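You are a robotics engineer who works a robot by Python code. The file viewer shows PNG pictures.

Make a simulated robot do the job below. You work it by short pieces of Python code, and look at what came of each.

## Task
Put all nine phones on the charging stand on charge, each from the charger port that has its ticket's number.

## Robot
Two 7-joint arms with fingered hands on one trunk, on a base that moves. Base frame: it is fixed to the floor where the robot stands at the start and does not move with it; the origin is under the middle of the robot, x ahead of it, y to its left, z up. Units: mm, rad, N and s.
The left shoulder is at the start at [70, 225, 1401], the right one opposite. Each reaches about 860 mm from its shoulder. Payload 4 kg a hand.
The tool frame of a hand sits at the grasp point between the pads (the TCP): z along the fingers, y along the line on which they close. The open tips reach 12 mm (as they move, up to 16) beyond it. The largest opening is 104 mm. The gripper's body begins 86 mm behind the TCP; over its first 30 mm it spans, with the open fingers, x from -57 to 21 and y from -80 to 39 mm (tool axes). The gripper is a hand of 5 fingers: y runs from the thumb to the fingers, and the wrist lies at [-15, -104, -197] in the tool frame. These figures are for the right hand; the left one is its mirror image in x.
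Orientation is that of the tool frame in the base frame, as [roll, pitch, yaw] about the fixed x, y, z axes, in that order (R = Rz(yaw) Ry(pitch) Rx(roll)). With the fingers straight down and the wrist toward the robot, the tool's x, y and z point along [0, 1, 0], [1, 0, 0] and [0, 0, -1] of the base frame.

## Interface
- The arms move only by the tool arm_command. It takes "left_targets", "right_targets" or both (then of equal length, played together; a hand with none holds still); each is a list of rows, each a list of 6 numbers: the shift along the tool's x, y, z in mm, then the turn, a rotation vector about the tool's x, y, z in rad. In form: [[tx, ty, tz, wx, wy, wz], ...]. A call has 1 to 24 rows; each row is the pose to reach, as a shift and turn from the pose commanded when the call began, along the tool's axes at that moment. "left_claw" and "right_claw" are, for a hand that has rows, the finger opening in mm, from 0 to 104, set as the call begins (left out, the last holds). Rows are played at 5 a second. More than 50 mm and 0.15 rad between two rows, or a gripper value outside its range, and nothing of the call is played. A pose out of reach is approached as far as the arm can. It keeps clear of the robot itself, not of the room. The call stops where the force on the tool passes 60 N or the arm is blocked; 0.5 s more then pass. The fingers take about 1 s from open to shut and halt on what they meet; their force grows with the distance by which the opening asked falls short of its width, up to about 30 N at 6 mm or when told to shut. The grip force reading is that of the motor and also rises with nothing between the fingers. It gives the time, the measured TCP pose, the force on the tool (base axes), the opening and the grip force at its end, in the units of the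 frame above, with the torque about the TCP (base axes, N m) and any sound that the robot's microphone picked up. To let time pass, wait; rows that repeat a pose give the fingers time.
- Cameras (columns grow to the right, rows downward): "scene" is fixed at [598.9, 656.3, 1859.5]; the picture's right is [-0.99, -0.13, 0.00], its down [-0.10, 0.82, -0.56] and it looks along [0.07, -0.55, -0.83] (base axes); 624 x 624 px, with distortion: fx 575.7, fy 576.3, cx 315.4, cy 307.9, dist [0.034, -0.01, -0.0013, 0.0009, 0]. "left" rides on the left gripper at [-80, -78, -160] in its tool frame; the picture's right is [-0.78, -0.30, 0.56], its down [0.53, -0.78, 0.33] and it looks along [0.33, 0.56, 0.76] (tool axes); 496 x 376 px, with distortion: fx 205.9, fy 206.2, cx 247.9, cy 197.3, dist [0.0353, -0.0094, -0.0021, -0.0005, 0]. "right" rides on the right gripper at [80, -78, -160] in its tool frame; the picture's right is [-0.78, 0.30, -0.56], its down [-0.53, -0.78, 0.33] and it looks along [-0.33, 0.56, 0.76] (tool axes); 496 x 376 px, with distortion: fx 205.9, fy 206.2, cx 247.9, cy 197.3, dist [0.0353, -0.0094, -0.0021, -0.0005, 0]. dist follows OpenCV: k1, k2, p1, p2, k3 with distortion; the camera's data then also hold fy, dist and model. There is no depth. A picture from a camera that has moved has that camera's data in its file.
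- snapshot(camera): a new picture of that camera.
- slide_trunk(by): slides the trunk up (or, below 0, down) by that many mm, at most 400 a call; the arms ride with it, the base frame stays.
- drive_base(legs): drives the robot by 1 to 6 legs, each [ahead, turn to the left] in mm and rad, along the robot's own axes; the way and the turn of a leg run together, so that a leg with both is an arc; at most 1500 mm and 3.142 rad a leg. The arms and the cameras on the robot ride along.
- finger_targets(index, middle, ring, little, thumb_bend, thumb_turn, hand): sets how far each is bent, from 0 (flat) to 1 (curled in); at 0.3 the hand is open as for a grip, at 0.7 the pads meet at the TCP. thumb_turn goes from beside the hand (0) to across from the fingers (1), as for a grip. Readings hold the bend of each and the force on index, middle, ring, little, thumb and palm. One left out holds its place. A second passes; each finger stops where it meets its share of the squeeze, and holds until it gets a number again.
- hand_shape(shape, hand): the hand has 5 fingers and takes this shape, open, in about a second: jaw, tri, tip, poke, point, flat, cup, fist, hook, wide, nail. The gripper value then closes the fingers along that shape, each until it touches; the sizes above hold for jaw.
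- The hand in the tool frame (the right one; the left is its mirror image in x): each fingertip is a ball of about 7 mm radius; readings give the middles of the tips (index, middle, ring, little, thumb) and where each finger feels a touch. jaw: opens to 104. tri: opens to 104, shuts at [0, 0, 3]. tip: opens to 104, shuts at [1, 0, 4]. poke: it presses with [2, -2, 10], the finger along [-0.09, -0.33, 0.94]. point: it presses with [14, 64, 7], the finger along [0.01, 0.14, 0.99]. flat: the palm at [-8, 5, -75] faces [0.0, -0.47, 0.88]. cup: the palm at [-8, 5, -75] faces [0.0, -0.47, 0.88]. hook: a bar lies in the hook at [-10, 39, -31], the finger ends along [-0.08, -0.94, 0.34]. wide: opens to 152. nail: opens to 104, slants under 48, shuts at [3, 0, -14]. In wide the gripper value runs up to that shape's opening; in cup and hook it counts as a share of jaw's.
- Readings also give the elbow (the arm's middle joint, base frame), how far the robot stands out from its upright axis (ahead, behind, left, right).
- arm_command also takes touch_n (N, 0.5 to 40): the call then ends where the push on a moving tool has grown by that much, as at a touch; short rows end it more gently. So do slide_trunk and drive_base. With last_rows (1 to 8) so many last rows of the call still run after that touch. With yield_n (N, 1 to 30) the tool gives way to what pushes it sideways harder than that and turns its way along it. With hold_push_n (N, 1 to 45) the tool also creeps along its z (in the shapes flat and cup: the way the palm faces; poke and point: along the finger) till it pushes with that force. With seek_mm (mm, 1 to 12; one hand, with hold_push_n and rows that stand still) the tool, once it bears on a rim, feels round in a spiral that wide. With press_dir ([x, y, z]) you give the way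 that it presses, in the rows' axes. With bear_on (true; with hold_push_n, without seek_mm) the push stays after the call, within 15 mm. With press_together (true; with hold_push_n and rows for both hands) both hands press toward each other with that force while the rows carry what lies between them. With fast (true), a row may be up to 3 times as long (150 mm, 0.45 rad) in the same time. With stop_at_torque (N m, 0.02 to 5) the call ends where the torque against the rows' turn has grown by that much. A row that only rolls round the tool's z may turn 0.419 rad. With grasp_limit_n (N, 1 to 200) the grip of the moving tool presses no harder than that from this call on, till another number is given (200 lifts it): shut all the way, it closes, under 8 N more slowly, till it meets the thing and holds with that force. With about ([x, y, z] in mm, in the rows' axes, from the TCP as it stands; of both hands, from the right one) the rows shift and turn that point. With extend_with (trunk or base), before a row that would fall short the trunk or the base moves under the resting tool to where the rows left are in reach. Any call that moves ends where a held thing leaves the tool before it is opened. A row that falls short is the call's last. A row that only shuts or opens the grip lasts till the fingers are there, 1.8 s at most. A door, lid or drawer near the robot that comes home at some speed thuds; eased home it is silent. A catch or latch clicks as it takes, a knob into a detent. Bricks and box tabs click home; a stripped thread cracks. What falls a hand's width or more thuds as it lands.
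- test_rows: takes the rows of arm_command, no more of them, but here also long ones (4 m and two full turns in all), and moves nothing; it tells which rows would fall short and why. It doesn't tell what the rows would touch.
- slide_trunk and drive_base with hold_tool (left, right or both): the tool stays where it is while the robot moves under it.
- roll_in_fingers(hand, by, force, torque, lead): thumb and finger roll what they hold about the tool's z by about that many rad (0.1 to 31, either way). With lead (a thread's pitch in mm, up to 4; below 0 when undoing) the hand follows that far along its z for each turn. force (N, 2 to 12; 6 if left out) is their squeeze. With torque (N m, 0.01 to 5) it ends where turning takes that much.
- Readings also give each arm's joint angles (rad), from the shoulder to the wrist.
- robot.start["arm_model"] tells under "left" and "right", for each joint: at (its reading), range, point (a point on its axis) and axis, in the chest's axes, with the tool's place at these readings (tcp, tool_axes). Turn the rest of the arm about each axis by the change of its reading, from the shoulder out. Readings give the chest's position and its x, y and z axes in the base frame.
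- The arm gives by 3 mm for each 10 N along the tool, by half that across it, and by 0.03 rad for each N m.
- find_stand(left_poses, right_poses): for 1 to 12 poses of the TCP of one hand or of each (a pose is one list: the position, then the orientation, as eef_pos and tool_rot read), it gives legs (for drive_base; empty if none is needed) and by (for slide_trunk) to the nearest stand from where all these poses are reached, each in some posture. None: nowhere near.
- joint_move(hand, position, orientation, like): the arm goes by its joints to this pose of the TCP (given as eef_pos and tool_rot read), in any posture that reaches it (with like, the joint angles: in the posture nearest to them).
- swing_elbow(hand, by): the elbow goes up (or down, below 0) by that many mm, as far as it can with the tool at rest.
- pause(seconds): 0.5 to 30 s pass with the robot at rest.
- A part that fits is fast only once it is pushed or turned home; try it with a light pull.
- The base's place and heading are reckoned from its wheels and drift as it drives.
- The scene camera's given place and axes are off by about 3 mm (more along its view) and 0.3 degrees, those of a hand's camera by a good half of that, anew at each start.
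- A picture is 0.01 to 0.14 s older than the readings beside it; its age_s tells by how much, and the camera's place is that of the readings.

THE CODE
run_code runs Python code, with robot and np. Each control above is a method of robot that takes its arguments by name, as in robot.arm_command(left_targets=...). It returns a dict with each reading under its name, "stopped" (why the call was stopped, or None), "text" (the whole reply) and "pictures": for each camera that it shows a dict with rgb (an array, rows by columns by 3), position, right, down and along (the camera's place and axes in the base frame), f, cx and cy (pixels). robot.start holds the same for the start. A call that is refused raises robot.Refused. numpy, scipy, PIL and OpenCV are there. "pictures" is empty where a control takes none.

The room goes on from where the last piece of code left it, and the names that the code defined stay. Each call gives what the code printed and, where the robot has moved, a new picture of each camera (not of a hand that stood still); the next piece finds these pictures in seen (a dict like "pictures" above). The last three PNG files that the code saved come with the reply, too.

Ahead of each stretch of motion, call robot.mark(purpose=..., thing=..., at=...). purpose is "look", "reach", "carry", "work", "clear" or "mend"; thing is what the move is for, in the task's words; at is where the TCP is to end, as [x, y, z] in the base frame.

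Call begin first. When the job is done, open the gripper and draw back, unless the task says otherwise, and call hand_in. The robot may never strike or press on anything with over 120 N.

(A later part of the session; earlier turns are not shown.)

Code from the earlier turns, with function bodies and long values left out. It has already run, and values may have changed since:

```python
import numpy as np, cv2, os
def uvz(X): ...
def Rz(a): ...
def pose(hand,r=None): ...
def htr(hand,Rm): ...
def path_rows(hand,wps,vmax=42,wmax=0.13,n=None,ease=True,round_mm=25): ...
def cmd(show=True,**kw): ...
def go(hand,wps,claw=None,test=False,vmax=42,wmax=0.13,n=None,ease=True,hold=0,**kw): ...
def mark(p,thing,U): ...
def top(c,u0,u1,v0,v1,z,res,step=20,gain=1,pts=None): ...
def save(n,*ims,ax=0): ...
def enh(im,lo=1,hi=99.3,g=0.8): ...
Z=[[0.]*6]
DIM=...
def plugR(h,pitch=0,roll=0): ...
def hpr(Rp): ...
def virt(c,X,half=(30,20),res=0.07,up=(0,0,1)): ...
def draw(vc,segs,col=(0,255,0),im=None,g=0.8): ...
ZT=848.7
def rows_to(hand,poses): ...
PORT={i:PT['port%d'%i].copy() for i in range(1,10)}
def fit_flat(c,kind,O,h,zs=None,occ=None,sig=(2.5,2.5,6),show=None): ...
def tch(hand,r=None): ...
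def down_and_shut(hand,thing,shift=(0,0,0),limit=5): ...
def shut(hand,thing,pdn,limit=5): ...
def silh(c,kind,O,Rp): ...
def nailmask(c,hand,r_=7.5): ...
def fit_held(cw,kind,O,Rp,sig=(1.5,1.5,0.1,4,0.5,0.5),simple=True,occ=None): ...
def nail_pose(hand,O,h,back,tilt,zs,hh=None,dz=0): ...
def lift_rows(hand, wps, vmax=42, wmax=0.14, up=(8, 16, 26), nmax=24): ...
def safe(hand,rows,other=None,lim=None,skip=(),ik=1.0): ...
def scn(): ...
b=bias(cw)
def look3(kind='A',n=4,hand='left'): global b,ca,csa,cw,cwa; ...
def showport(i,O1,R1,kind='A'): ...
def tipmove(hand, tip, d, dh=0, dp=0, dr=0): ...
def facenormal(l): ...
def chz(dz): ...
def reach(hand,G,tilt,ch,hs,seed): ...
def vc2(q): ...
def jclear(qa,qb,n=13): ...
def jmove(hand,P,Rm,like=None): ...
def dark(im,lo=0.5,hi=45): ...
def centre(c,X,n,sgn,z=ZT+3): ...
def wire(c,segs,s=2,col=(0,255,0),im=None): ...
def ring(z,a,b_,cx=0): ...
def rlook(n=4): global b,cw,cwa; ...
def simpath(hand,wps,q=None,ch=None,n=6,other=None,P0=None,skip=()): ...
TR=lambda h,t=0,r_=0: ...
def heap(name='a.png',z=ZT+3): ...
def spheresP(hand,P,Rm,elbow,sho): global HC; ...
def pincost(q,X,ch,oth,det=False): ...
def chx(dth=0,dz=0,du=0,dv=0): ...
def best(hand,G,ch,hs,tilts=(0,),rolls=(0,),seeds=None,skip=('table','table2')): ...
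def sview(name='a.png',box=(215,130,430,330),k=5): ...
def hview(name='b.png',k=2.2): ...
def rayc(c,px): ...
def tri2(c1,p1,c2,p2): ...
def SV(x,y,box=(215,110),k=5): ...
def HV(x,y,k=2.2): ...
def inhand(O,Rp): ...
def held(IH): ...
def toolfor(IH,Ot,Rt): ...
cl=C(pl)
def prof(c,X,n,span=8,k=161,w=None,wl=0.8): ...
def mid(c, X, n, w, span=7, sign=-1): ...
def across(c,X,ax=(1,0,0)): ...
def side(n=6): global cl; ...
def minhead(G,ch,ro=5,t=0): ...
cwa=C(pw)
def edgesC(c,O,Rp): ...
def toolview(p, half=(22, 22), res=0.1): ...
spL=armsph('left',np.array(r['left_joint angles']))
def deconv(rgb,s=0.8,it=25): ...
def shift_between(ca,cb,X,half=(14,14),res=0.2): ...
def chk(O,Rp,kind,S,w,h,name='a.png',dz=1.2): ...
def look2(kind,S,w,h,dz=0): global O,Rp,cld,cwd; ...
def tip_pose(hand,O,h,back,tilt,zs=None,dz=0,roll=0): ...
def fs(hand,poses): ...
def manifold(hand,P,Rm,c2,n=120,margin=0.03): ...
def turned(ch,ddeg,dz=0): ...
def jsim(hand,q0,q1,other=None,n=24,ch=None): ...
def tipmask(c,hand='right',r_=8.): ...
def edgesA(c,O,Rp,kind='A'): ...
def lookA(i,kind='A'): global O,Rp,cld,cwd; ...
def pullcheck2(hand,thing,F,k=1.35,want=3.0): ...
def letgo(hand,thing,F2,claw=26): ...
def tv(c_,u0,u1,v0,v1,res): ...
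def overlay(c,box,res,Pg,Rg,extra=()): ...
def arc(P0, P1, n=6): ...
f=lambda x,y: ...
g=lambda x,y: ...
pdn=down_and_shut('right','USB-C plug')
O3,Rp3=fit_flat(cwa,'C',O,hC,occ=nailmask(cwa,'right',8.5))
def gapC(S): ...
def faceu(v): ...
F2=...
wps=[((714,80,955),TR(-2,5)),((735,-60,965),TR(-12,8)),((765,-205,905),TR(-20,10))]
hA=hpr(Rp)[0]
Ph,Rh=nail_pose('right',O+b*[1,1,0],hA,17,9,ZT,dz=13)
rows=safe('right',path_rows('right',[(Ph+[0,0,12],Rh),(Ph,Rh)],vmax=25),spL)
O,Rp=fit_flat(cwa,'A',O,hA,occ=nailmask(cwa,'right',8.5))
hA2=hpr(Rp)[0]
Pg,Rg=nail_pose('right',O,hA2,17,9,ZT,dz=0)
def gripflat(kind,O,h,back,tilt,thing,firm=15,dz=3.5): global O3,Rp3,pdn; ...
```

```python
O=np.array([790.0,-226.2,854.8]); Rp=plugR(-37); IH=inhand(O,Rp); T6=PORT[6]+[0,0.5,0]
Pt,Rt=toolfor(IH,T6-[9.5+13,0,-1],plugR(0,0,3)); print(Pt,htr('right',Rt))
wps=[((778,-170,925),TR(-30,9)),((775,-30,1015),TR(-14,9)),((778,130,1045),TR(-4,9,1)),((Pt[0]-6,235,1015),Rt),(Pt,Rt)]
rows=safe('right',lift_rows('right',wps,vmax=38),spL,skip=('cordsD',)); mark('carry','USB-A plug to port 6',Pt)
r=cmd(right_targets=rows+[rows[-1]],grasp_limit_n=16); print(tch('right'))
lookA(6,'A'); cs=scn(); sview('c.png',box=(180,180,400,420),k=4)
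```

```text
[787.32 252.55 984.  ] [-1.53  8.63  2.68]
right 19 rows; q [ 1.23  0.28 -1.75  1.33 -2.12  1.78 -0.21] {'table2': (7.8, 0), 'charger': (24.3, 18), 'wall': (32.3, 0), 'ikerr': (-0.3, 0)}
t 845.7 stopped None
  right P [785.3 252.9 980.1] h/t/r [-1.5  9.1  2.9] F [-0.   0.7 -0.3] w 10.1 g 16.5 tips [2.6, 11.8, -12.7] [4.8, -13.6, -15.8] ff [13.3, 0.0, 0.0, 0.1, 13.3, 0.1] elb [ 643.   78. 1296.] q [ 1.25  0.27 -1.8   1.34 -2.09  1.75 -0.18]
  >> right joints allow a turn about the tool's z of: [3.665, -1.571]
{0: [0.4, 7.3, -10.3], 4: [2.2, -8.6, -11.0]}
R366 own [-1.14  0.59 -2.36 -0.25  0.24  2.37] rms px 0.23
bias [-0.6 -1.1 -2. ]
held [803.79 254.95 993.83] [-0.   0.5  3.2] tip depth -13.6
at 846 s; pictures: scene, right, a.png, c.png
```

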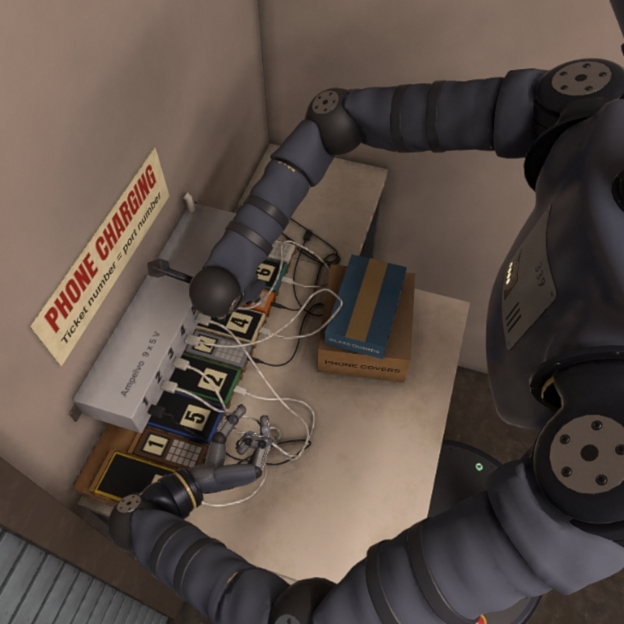

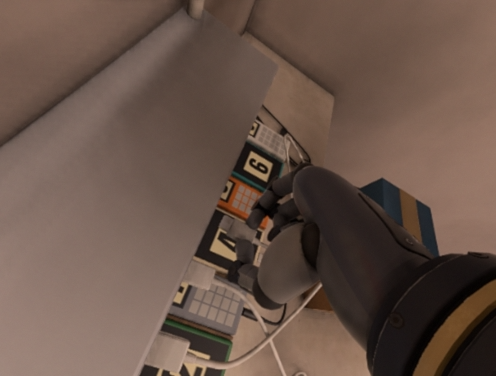

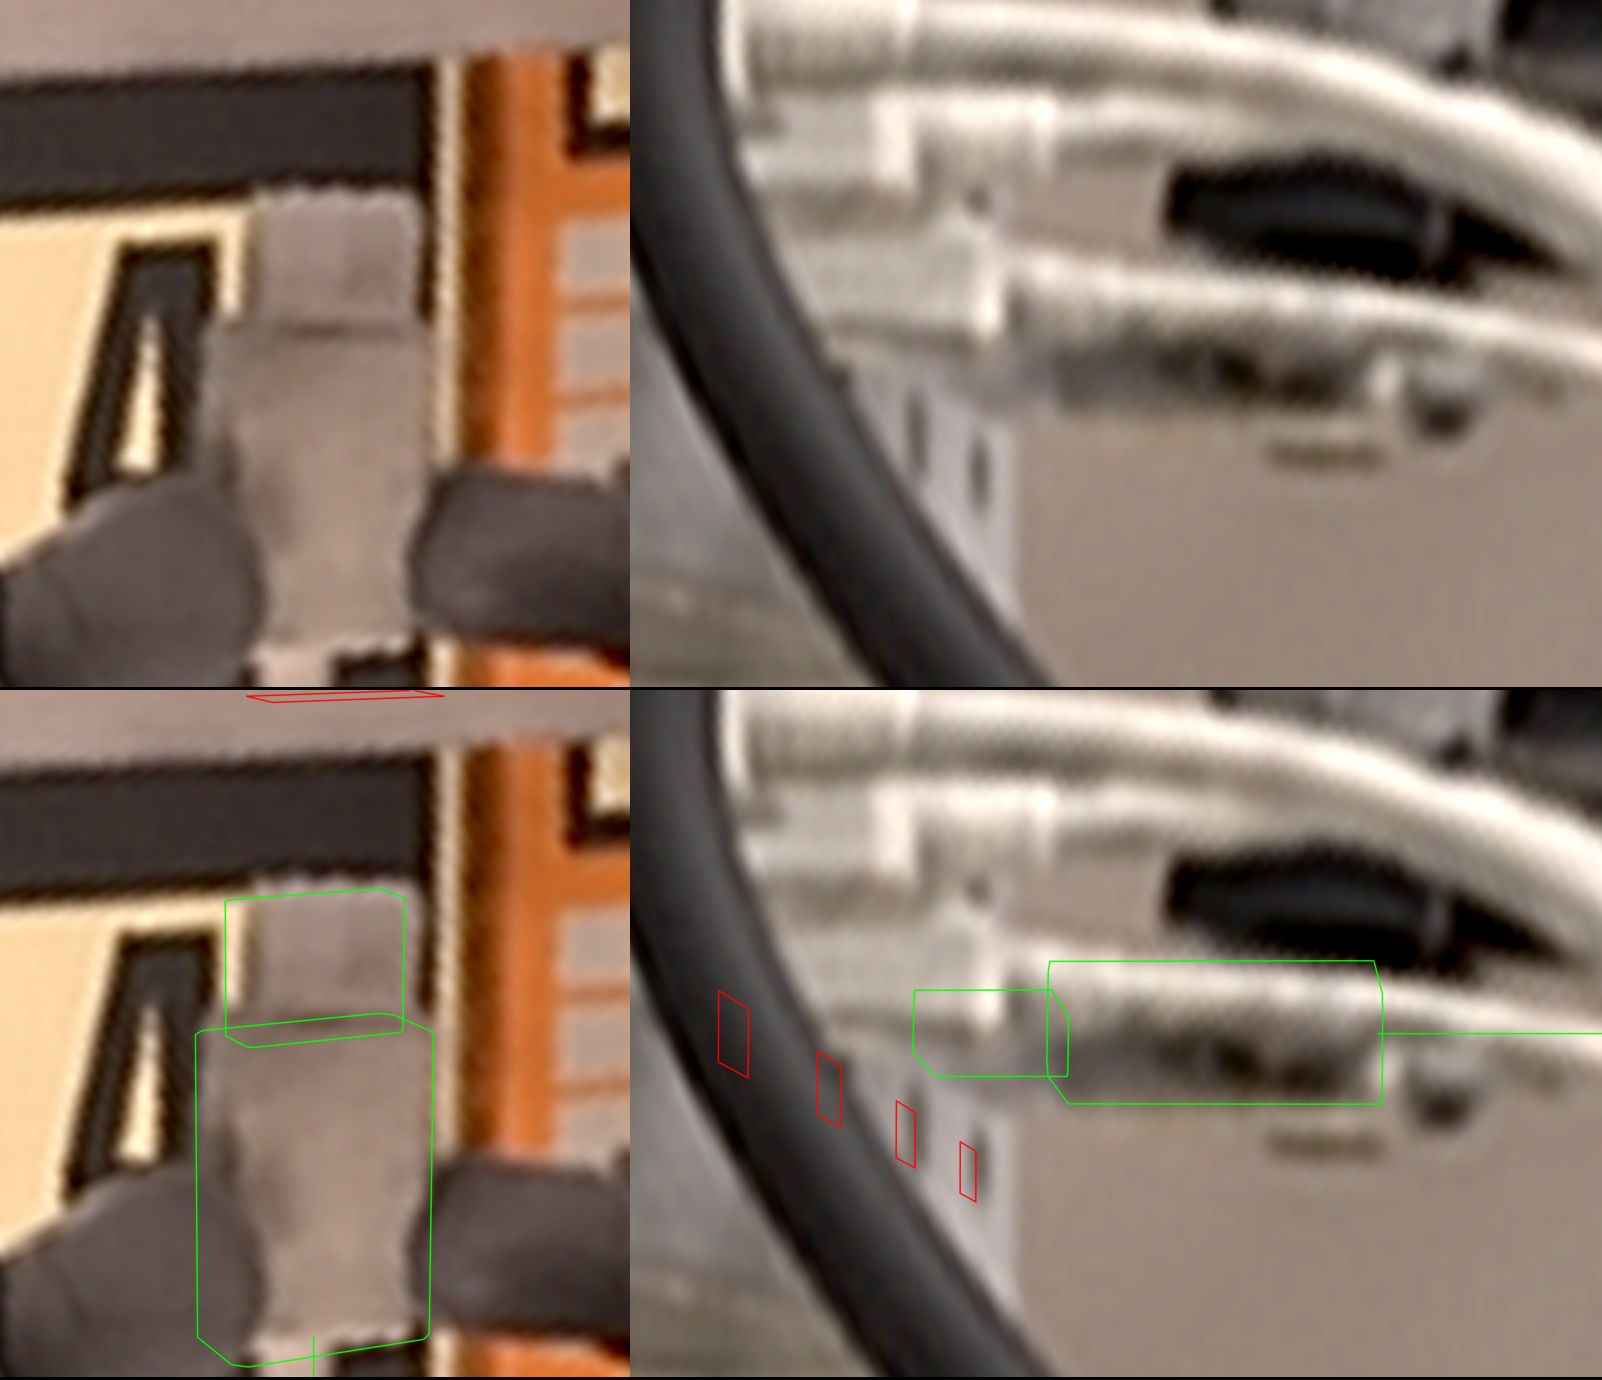

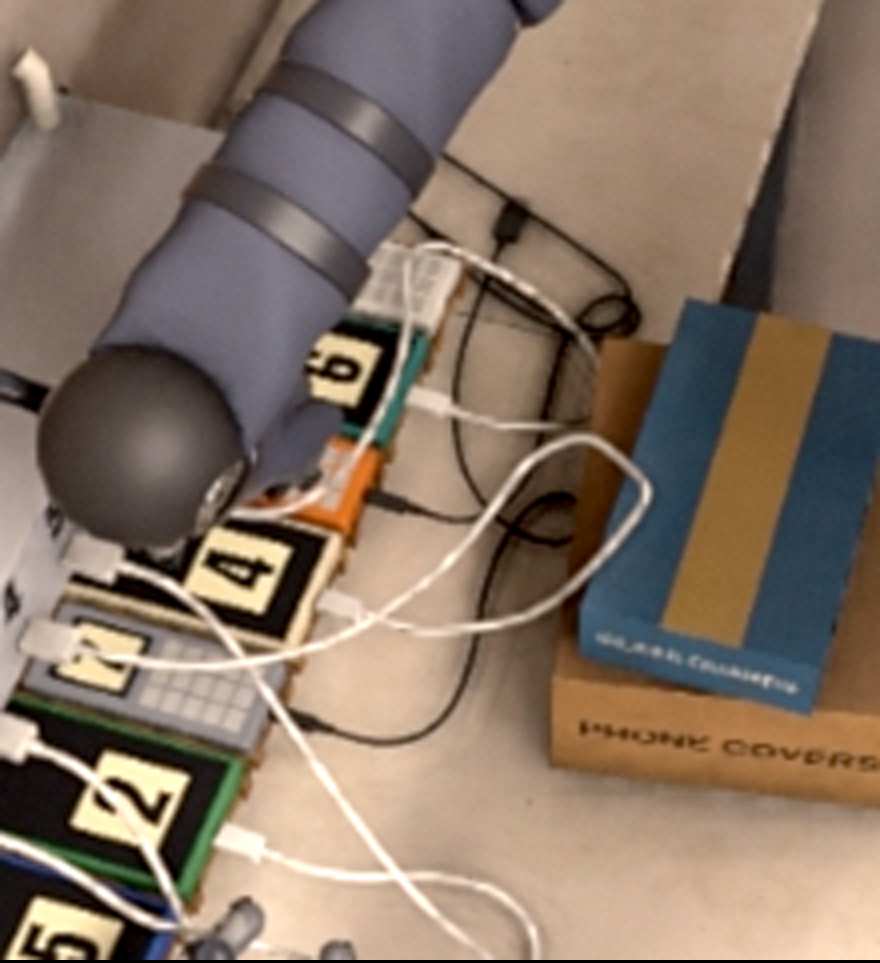

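```python
O4,R4=fit_held(cwa,'A',O+[0.8,-0.5,0],plugR(-3,0.5,3),sig=(1.5,1.5,0.1,4,0.5,2))
O=np.array([804.7,254.45,993.5]); Rp=plugR(-3.7,0.5,3); IH=inhand(O,Rp)
Pt,Rt=toolfor(IH,T6-[9.5+3.2,0,0],plugR(0,0,2.5)); print(Pt,htr('right',Rt))
mark('carry','USB-A plug to port 6',Pt)
r=go('right',[(Pt,Rt)],n=4,hold=2,touch_n=3); print(tch('right'))
lookA(6,'A')
```

```text
fit [804.38 255.39 993.92  -0.16   6.34  -8.96] sd [0.04 0.07 0.11 0.25 0.46 1.37] rms 11.0
[795.15 250.5  980.95] [2.15 8.6  2.38]
t 847.1 stopped None
  right P [797.3 251.  981.5] h/t/r [2.2 8.8 2.2] F [-0.2  0.3  0.1] w 10.1 g 16.2 tips [2.6, 11.8, -12.7] [4.8, -13.6, -15.8] ff [13.3, 0.0, 0.0, 0.1, 13.2, 0.0] elb [ 645.   79. 1302.] q [ 1.27  0.27 -1.82  1.33 -2.1   1.73 -0.25]
  >> right joints allow a turn about the tool's z of: [4.189, -1.571]
{0: [1.5, 7.1, -10.3], 4: [1.7, -9.8, -11.2]}
R368 own [-0.47 -0.12 -1.51  0.41  0.32  0.85] rms px 0.39
bias [ 0.3  0.2 -1.6]
held [815.77 252.65 994.34] [0.1 0.2 2.3] tip depth -1.7
at 847 s; pictures: scene, right, a.png
```

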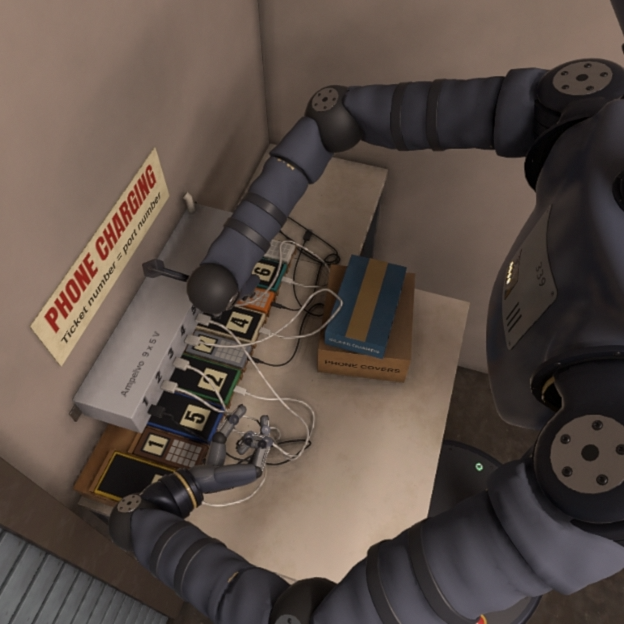

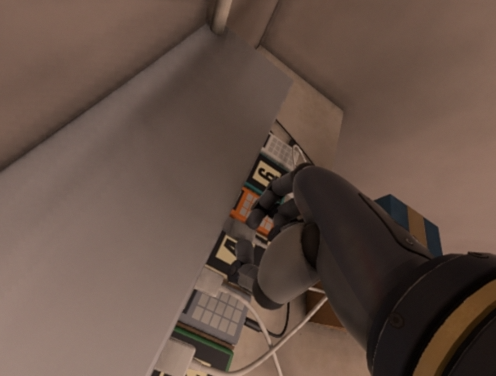

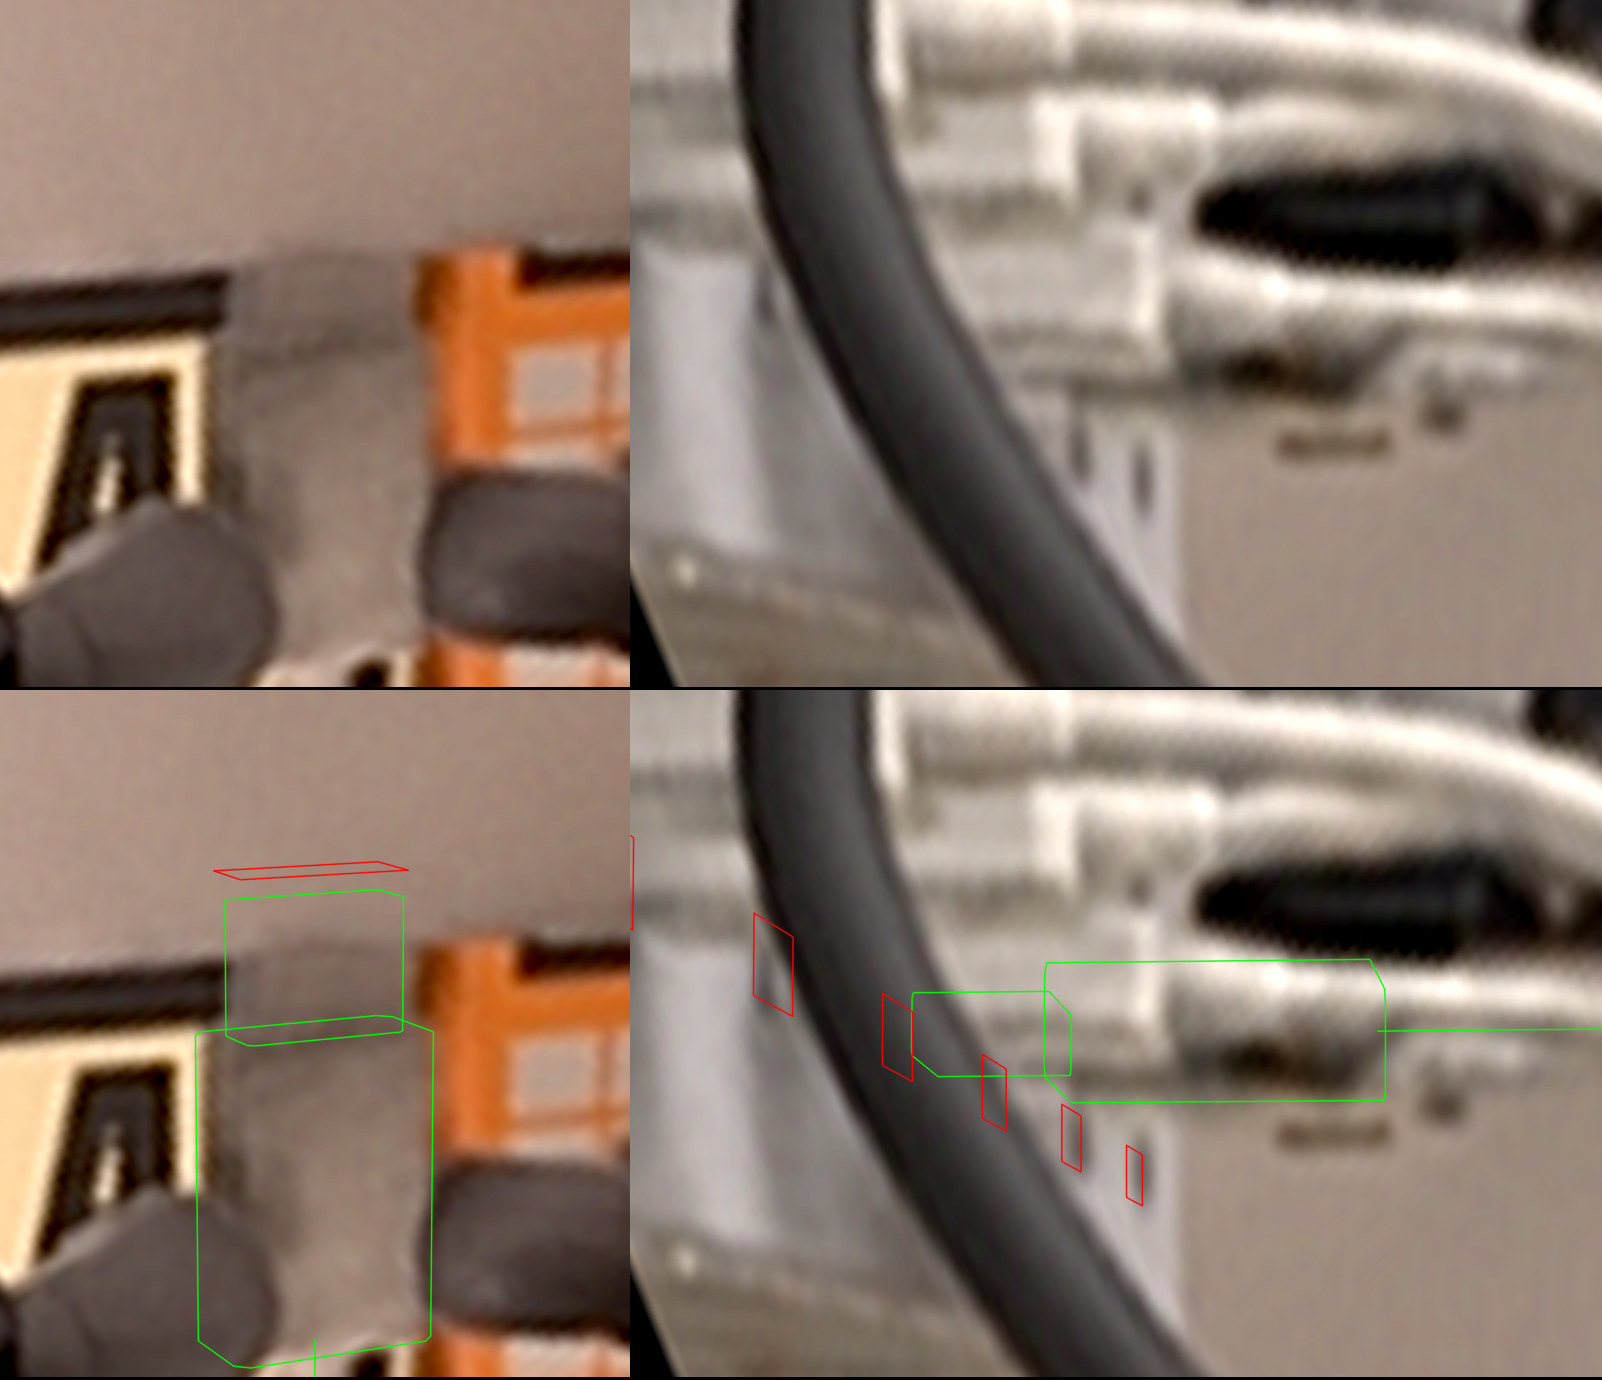

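```python
def cmpA(i,nb,kind='A',kn='A'):
    rlook(20); side(40); cld=dict(cl); cld['rgb']=deconv(cl['rgb'],0.7,15); cwd=dict(cwa); cwd['rgb']=deconv(cwa['rgb'],0.6,12)
    O_,R_=held(IH); v2=virt(cld,O_-[0,0,-6],(34,26),0.08)
    seg=sum([silh(cl,kn,PORT[k]+[-0.6,0.5,0],plugR(0)) for k in nb],[])
    save('b.png',np.concatenate([draw(v2,[]),draw(v2,seg,(255,0,0),draw(v2,silh(cl,kind,O_,R_)))],1))
    v0,v1=PORT[i][1]-70,PORT[i][1]+70
    im=np.ascontiguousarray(enh(top(cwd,785,830,v0,v1,994.2+4,0.1,step=10),g=0.7))
    for k in list(nb)+[i]:
        for s in(-1,1):
            X=int(round((v1-(PORT[k][1]+0.5+s*DIM[kind if k==i else kn]['body'][1]/2))/0.1)); cv2.line(im,(X,20),(X,60),(255,0,0),1); cv2.line(im,(X,400),(X,440),(255,0,0),1)
    save('c.png',im); print(O_.round(2),hpr(R_).round(1))
cmpA(6,(5,4))
```

```text
R369 own [-0.48 -0.12 -1.62  0.39  0.31  0.87] rms px 0.38
bias [ 0.2  0.1 -1.7]
[815.81 252.72 994.42] [0.1 0.2 2.3]
at 847 s; pictures: b.png, c.png
```

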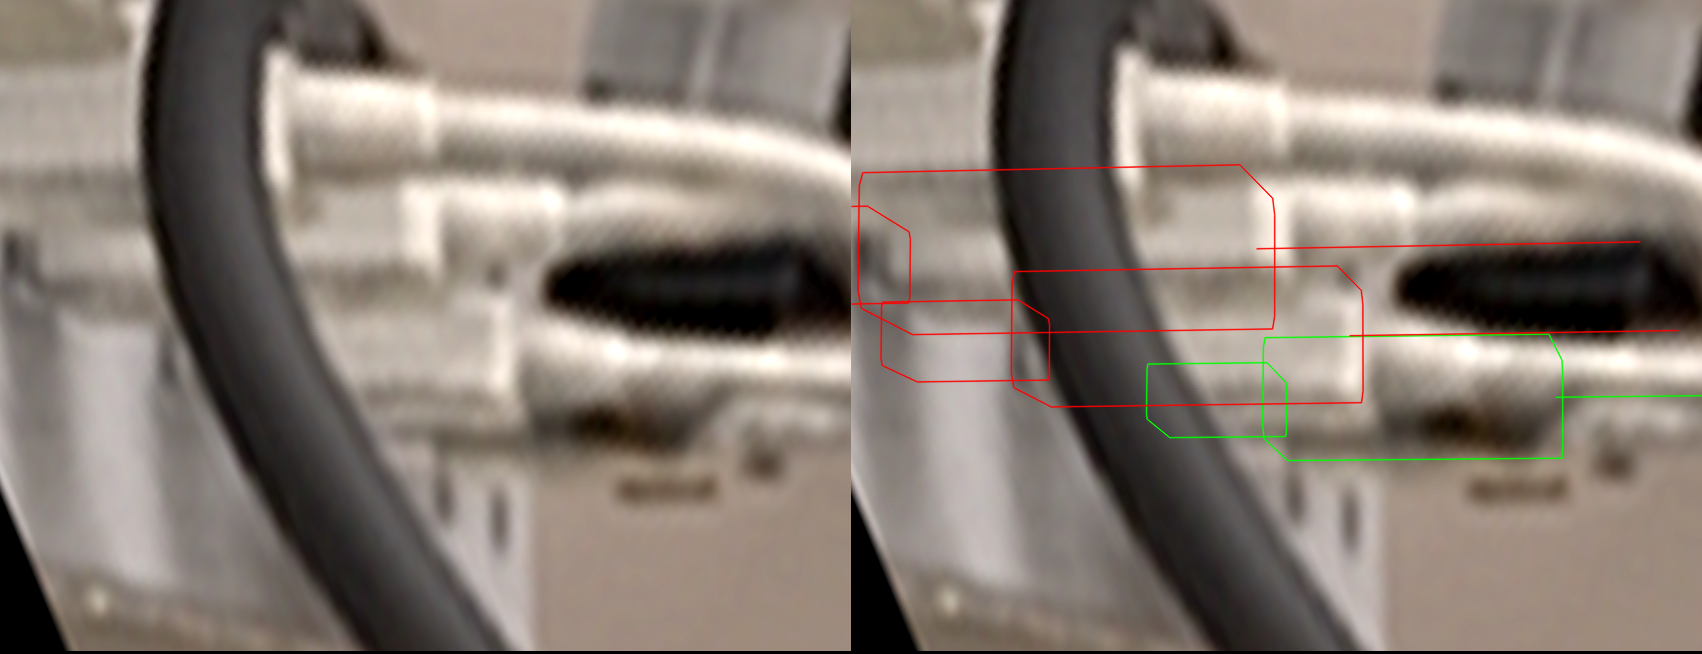

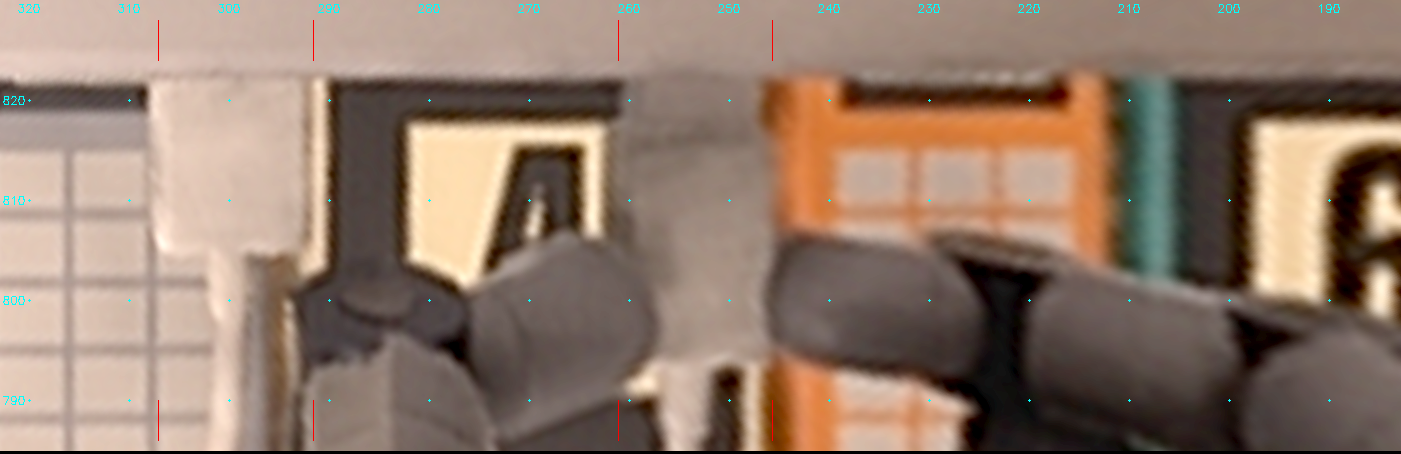

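```python
def easeA(thing,dv,dz,du=6.5,tn=2.5):
    P,Rm=pose('right'); mark('work',thing,P+[du,dv,dz])
    us=[0.2,1.2,2.5,4,(4+du)/2,du,du]
    r=cmd(right_targets=rows_to('right',[(P+[u,dv,dz],Rm) for u in us]),touch_n=tn,show=False)
    print(' moved',(pose('right')[0]-P).round(1),'F',uvz(r['right_force']).round(1),'w',r['right_width'],(r['stopped'] or '')[:30],[l for l in r['text'].split('\n') if 'heard' in l],tch('right'),r['right_finger forces'])
easeA('USB-A plug into port 6',0.65,0.1)
lookA(6,'A')
```

```text
moved [ 2.4 -0.3  0.6] F [-0.8  0.3 -0.3] w 10.1 stopped in row 6 (right hand): [] {0: [0.9, 6.9, -10.4], 4: [2.2, -9.4, -11.2]} [13.5, 0.0, 0.0, 0.0, 13.3, 0.0]
R370 own [-1.22 -0.18 -2.1   0.79  0.04  0.24] rms px 0.64
bias [-1.  -1.  -0.5]
held [819.45 253.56 993.81] [0.1 0.2 2.3] tip depth 2.0
at 849 s; pictures: scene, right, a.png
```

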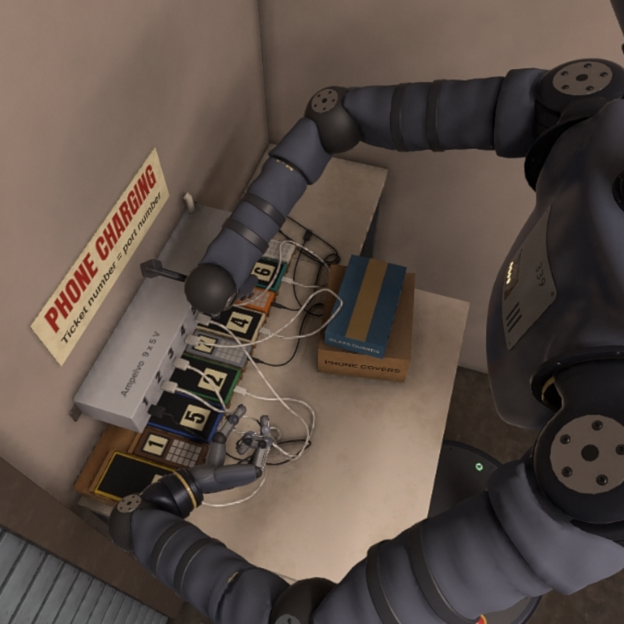

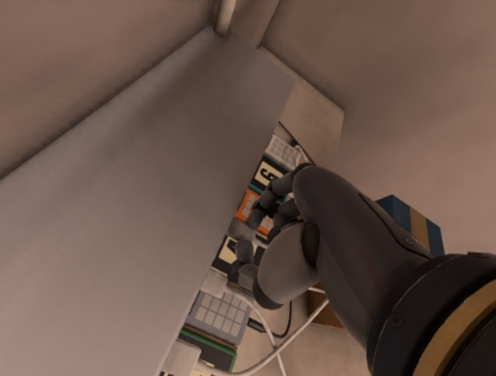

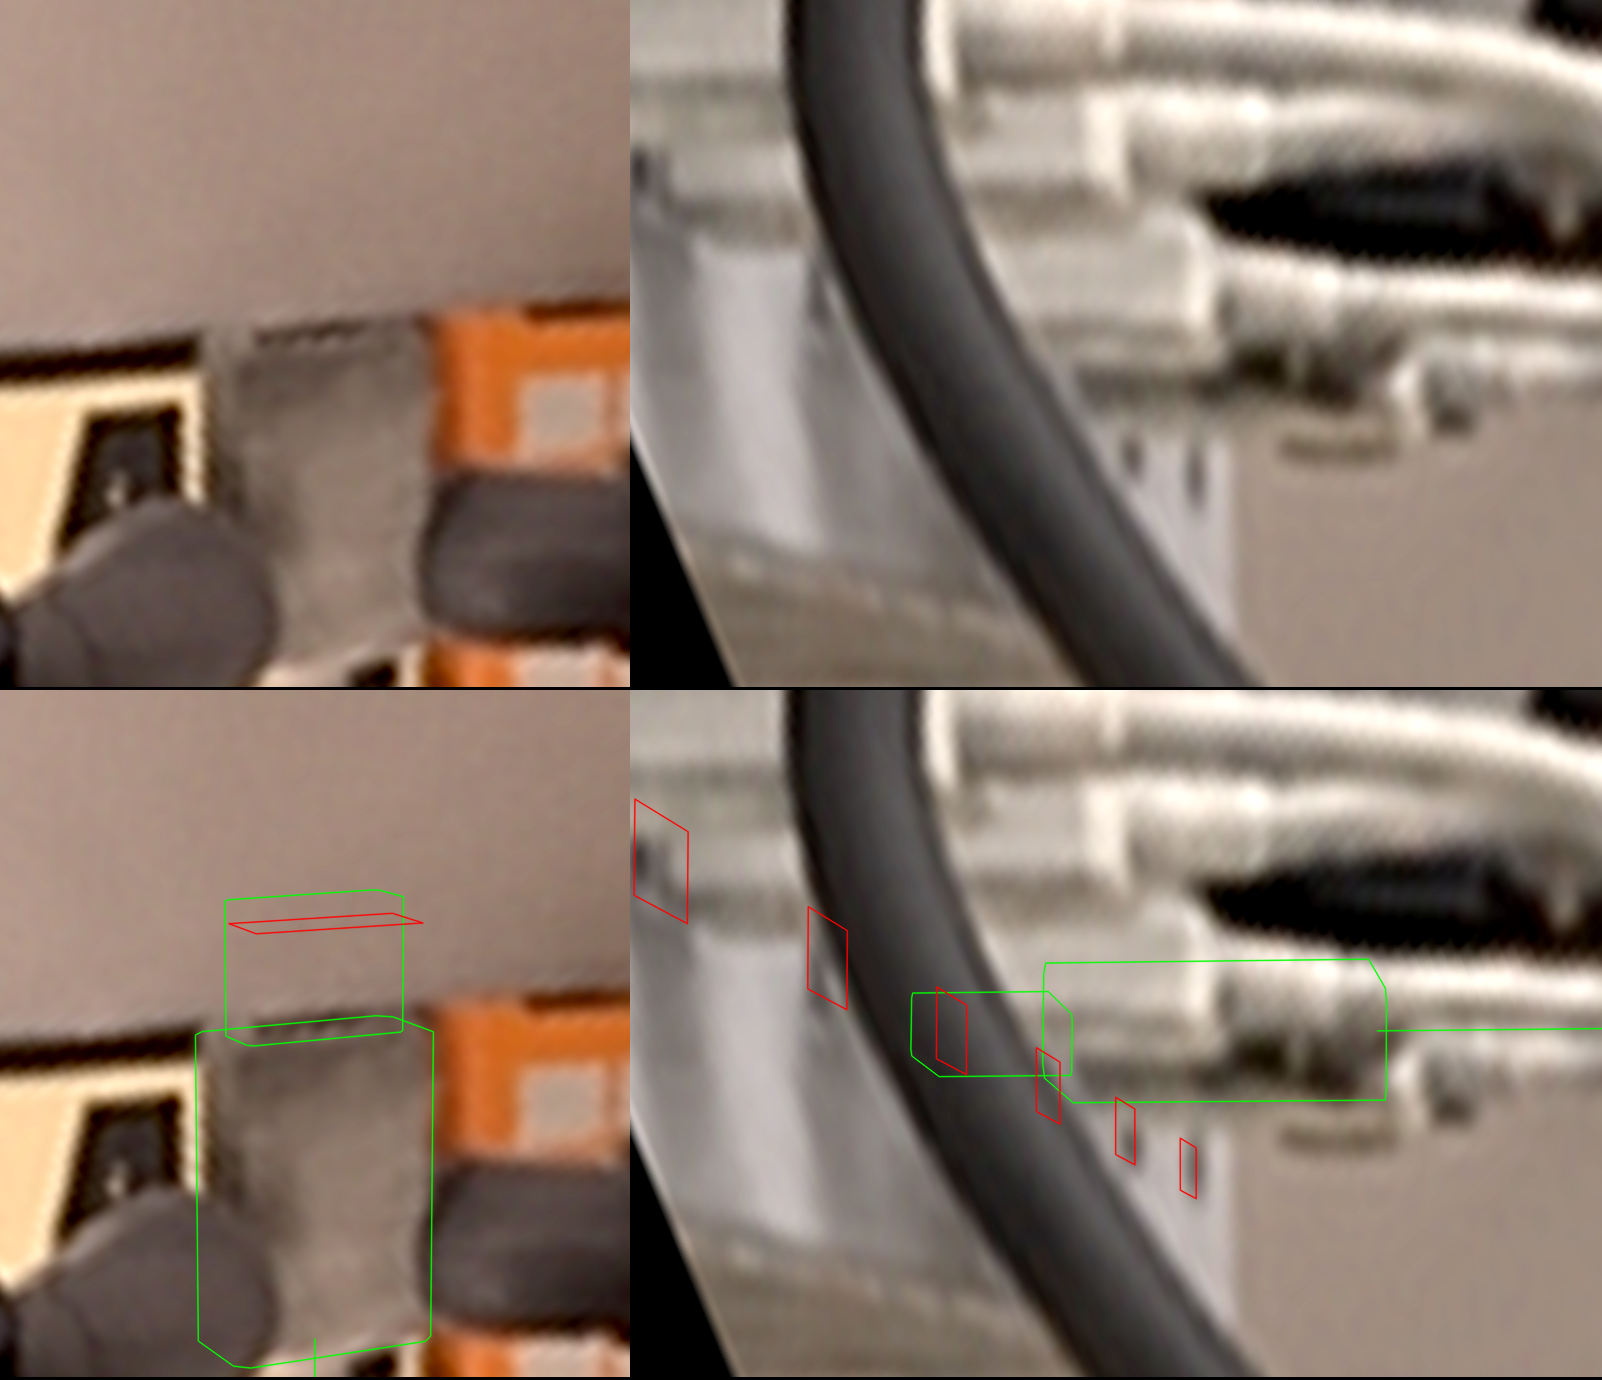

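```python
cmpA(6,(5,4))
for nm,X in(('held front',O+[-3,-7.5,-4]),('held rear',O+[-19,-7.5,-4]),('p4',PORT[4]+[-5,-7.2,-4]),('p3',PORT[3]+[-5,-7.2,-4])):
    s,p=prof(cl,X,(0,0,1),span=5,k=41,w=(1,0,0),wl=1.5); print(nm,X.round(1),np.round(p[::2]).astype(int))
for k in (8,9): print(k,mid(cl,PORT[k]+[0,0.5,0],(0,0,1),(1,0,0),span=6))
```

```text
R371 own [-1.21 -0.19 -2.18  0.78  0.05  0.27] rms px 0.65
bias [-1.  -1.  -0.5]
[819.46 253.59 993.88] [0.1 0.2 2.3]
held front [816.4 246.1 989.8] [67 68 69 70 72 74 76 75 72 66 60 53 49 48 50 56 64 72 78 80 80]
held rear [800.4 246.1 989.8] [77 72 66 62 61 64 68 68 64 56 46 37 30 27 27 29 32 37 43 51 60]
p4 [822.  337.6 990.2] [95 95 95 94 93 93 94 95 95 95 91 84 75 69 67 67 70 75 81 85 85]
p3 [821.9 383.5 990.3] [ 89  90  89  89 112 111 111 111 110 107  96  86  82  80  76  74  79  90  97  98  96]
8 (np.float64(1.02), np.float64(-3.45))
9 (np.float64(1.82), np.float64(-0.77))
at 849 s; pictures: b.png, c.png
```

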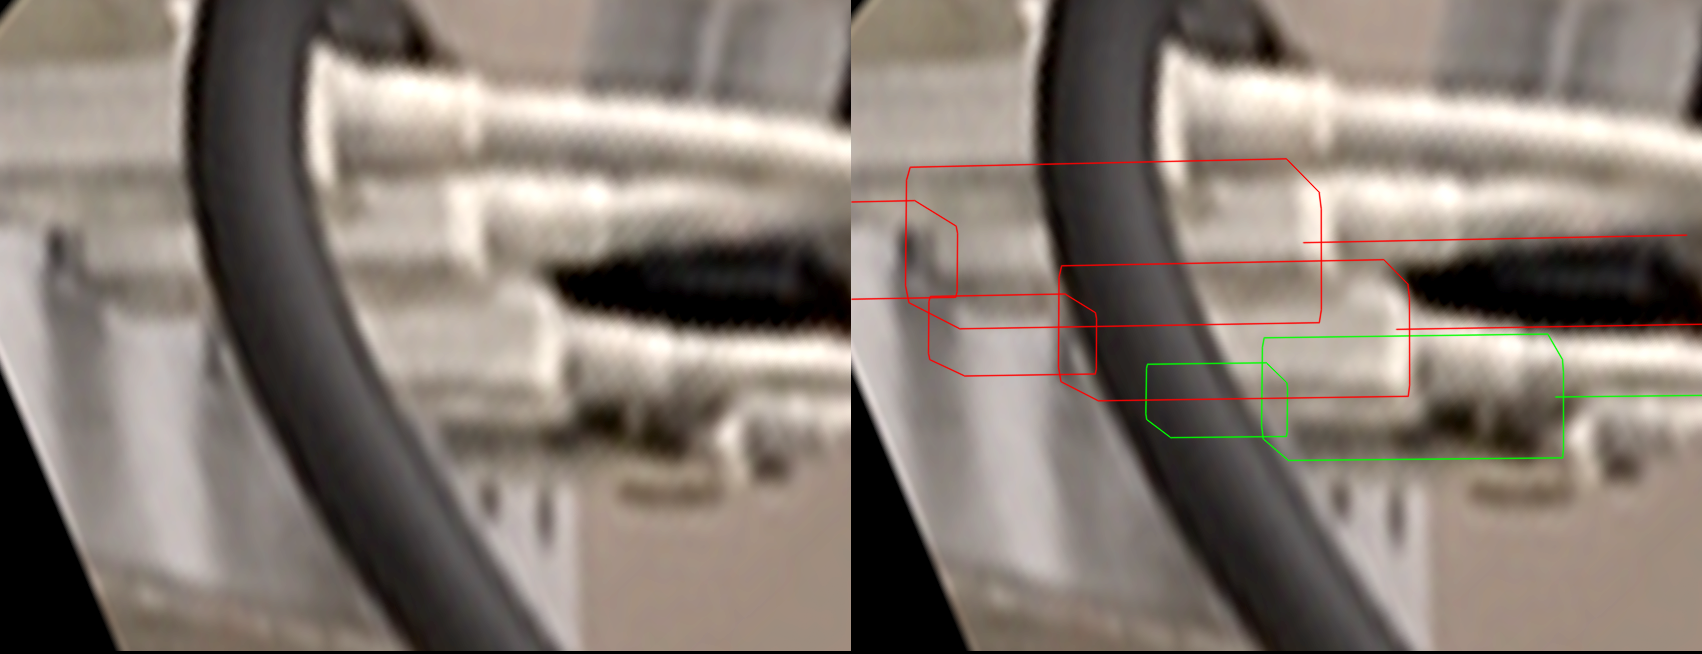

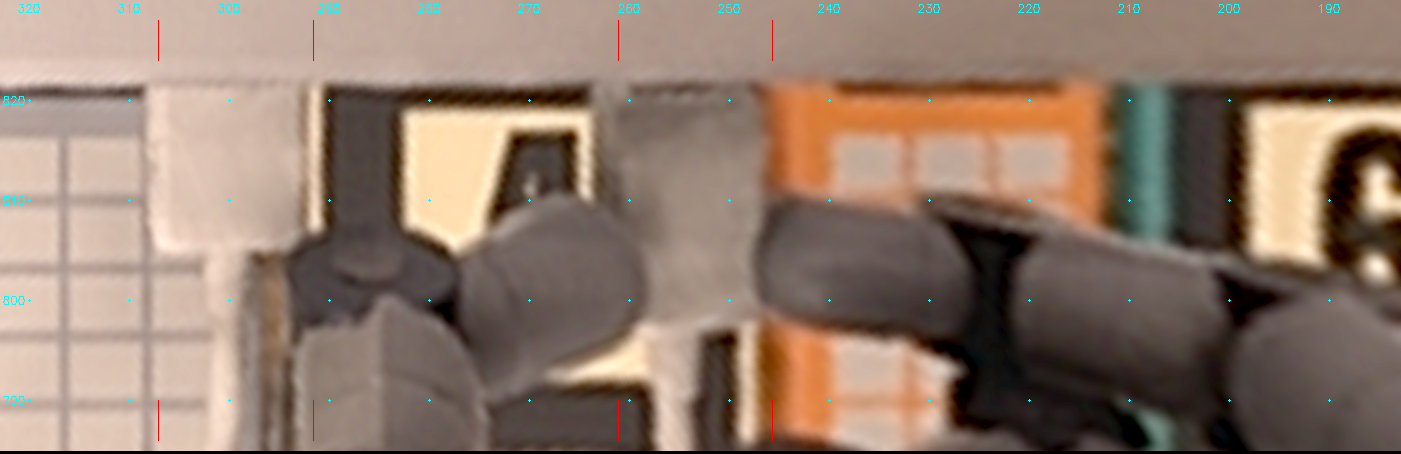

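```python
def frontA(i,kind='A'):
    # u of the body's rear edge, from the right camera
    z=PORT[i][2]+DIM[kind]['body'][2]/2; s,p=prof(cwa,np.array([800,PORT[i][1]-4.6,z]),(1,0,0),span=9,k=145,w=(0,1,0),wl=0.8); d=np.abs(np.gradient(p)); j=d.argmax(); return round(800+s[j],2)
print('rear',frontA(6))
P,Rm=pose('right'); mark('work','press home USB-A plug in port 6',P+[8,0,0.7])
r=cmd(right_targets=rows_to('right',[(P+d,Rm) for d in np.array([[-0.3,0,0.7],[0.8,0,0.7],[2.3,0,0.7],[4,0,0.7],[4,0,0.7],[4,0,0.7]])]),grasp_limit_n=20,right_claw=0.,show=False)
print(pose('right')[0].round(1),uvz(r['right_mean force']).round(1),r['right_width'],r['right_finger forces'],tch('right'))
cmpA(6,(5,4)); print('rear',frontA(6))
```

```text
rear 797.88
[800.6 249.7 982.8] [-4.9 -1.1 -0.3] 10.2 [17.2, 0.1, 0.0, 0.1, 16.1, 0.1] {0: [1.2, 7.1, -8.9], 4: [1.7, -9.3, -10.8]}
R372 own [-1.75 -0.18 -0.49  0.43 -0.64 -0.01] rms px 0.58
bias [-1.  -0.5  0.4]
[820.4  251.97 993.7 ] [-0.   0.2  2.3]
rear 797.62
at 850 s; pictures: scene, b.png, c.png
```

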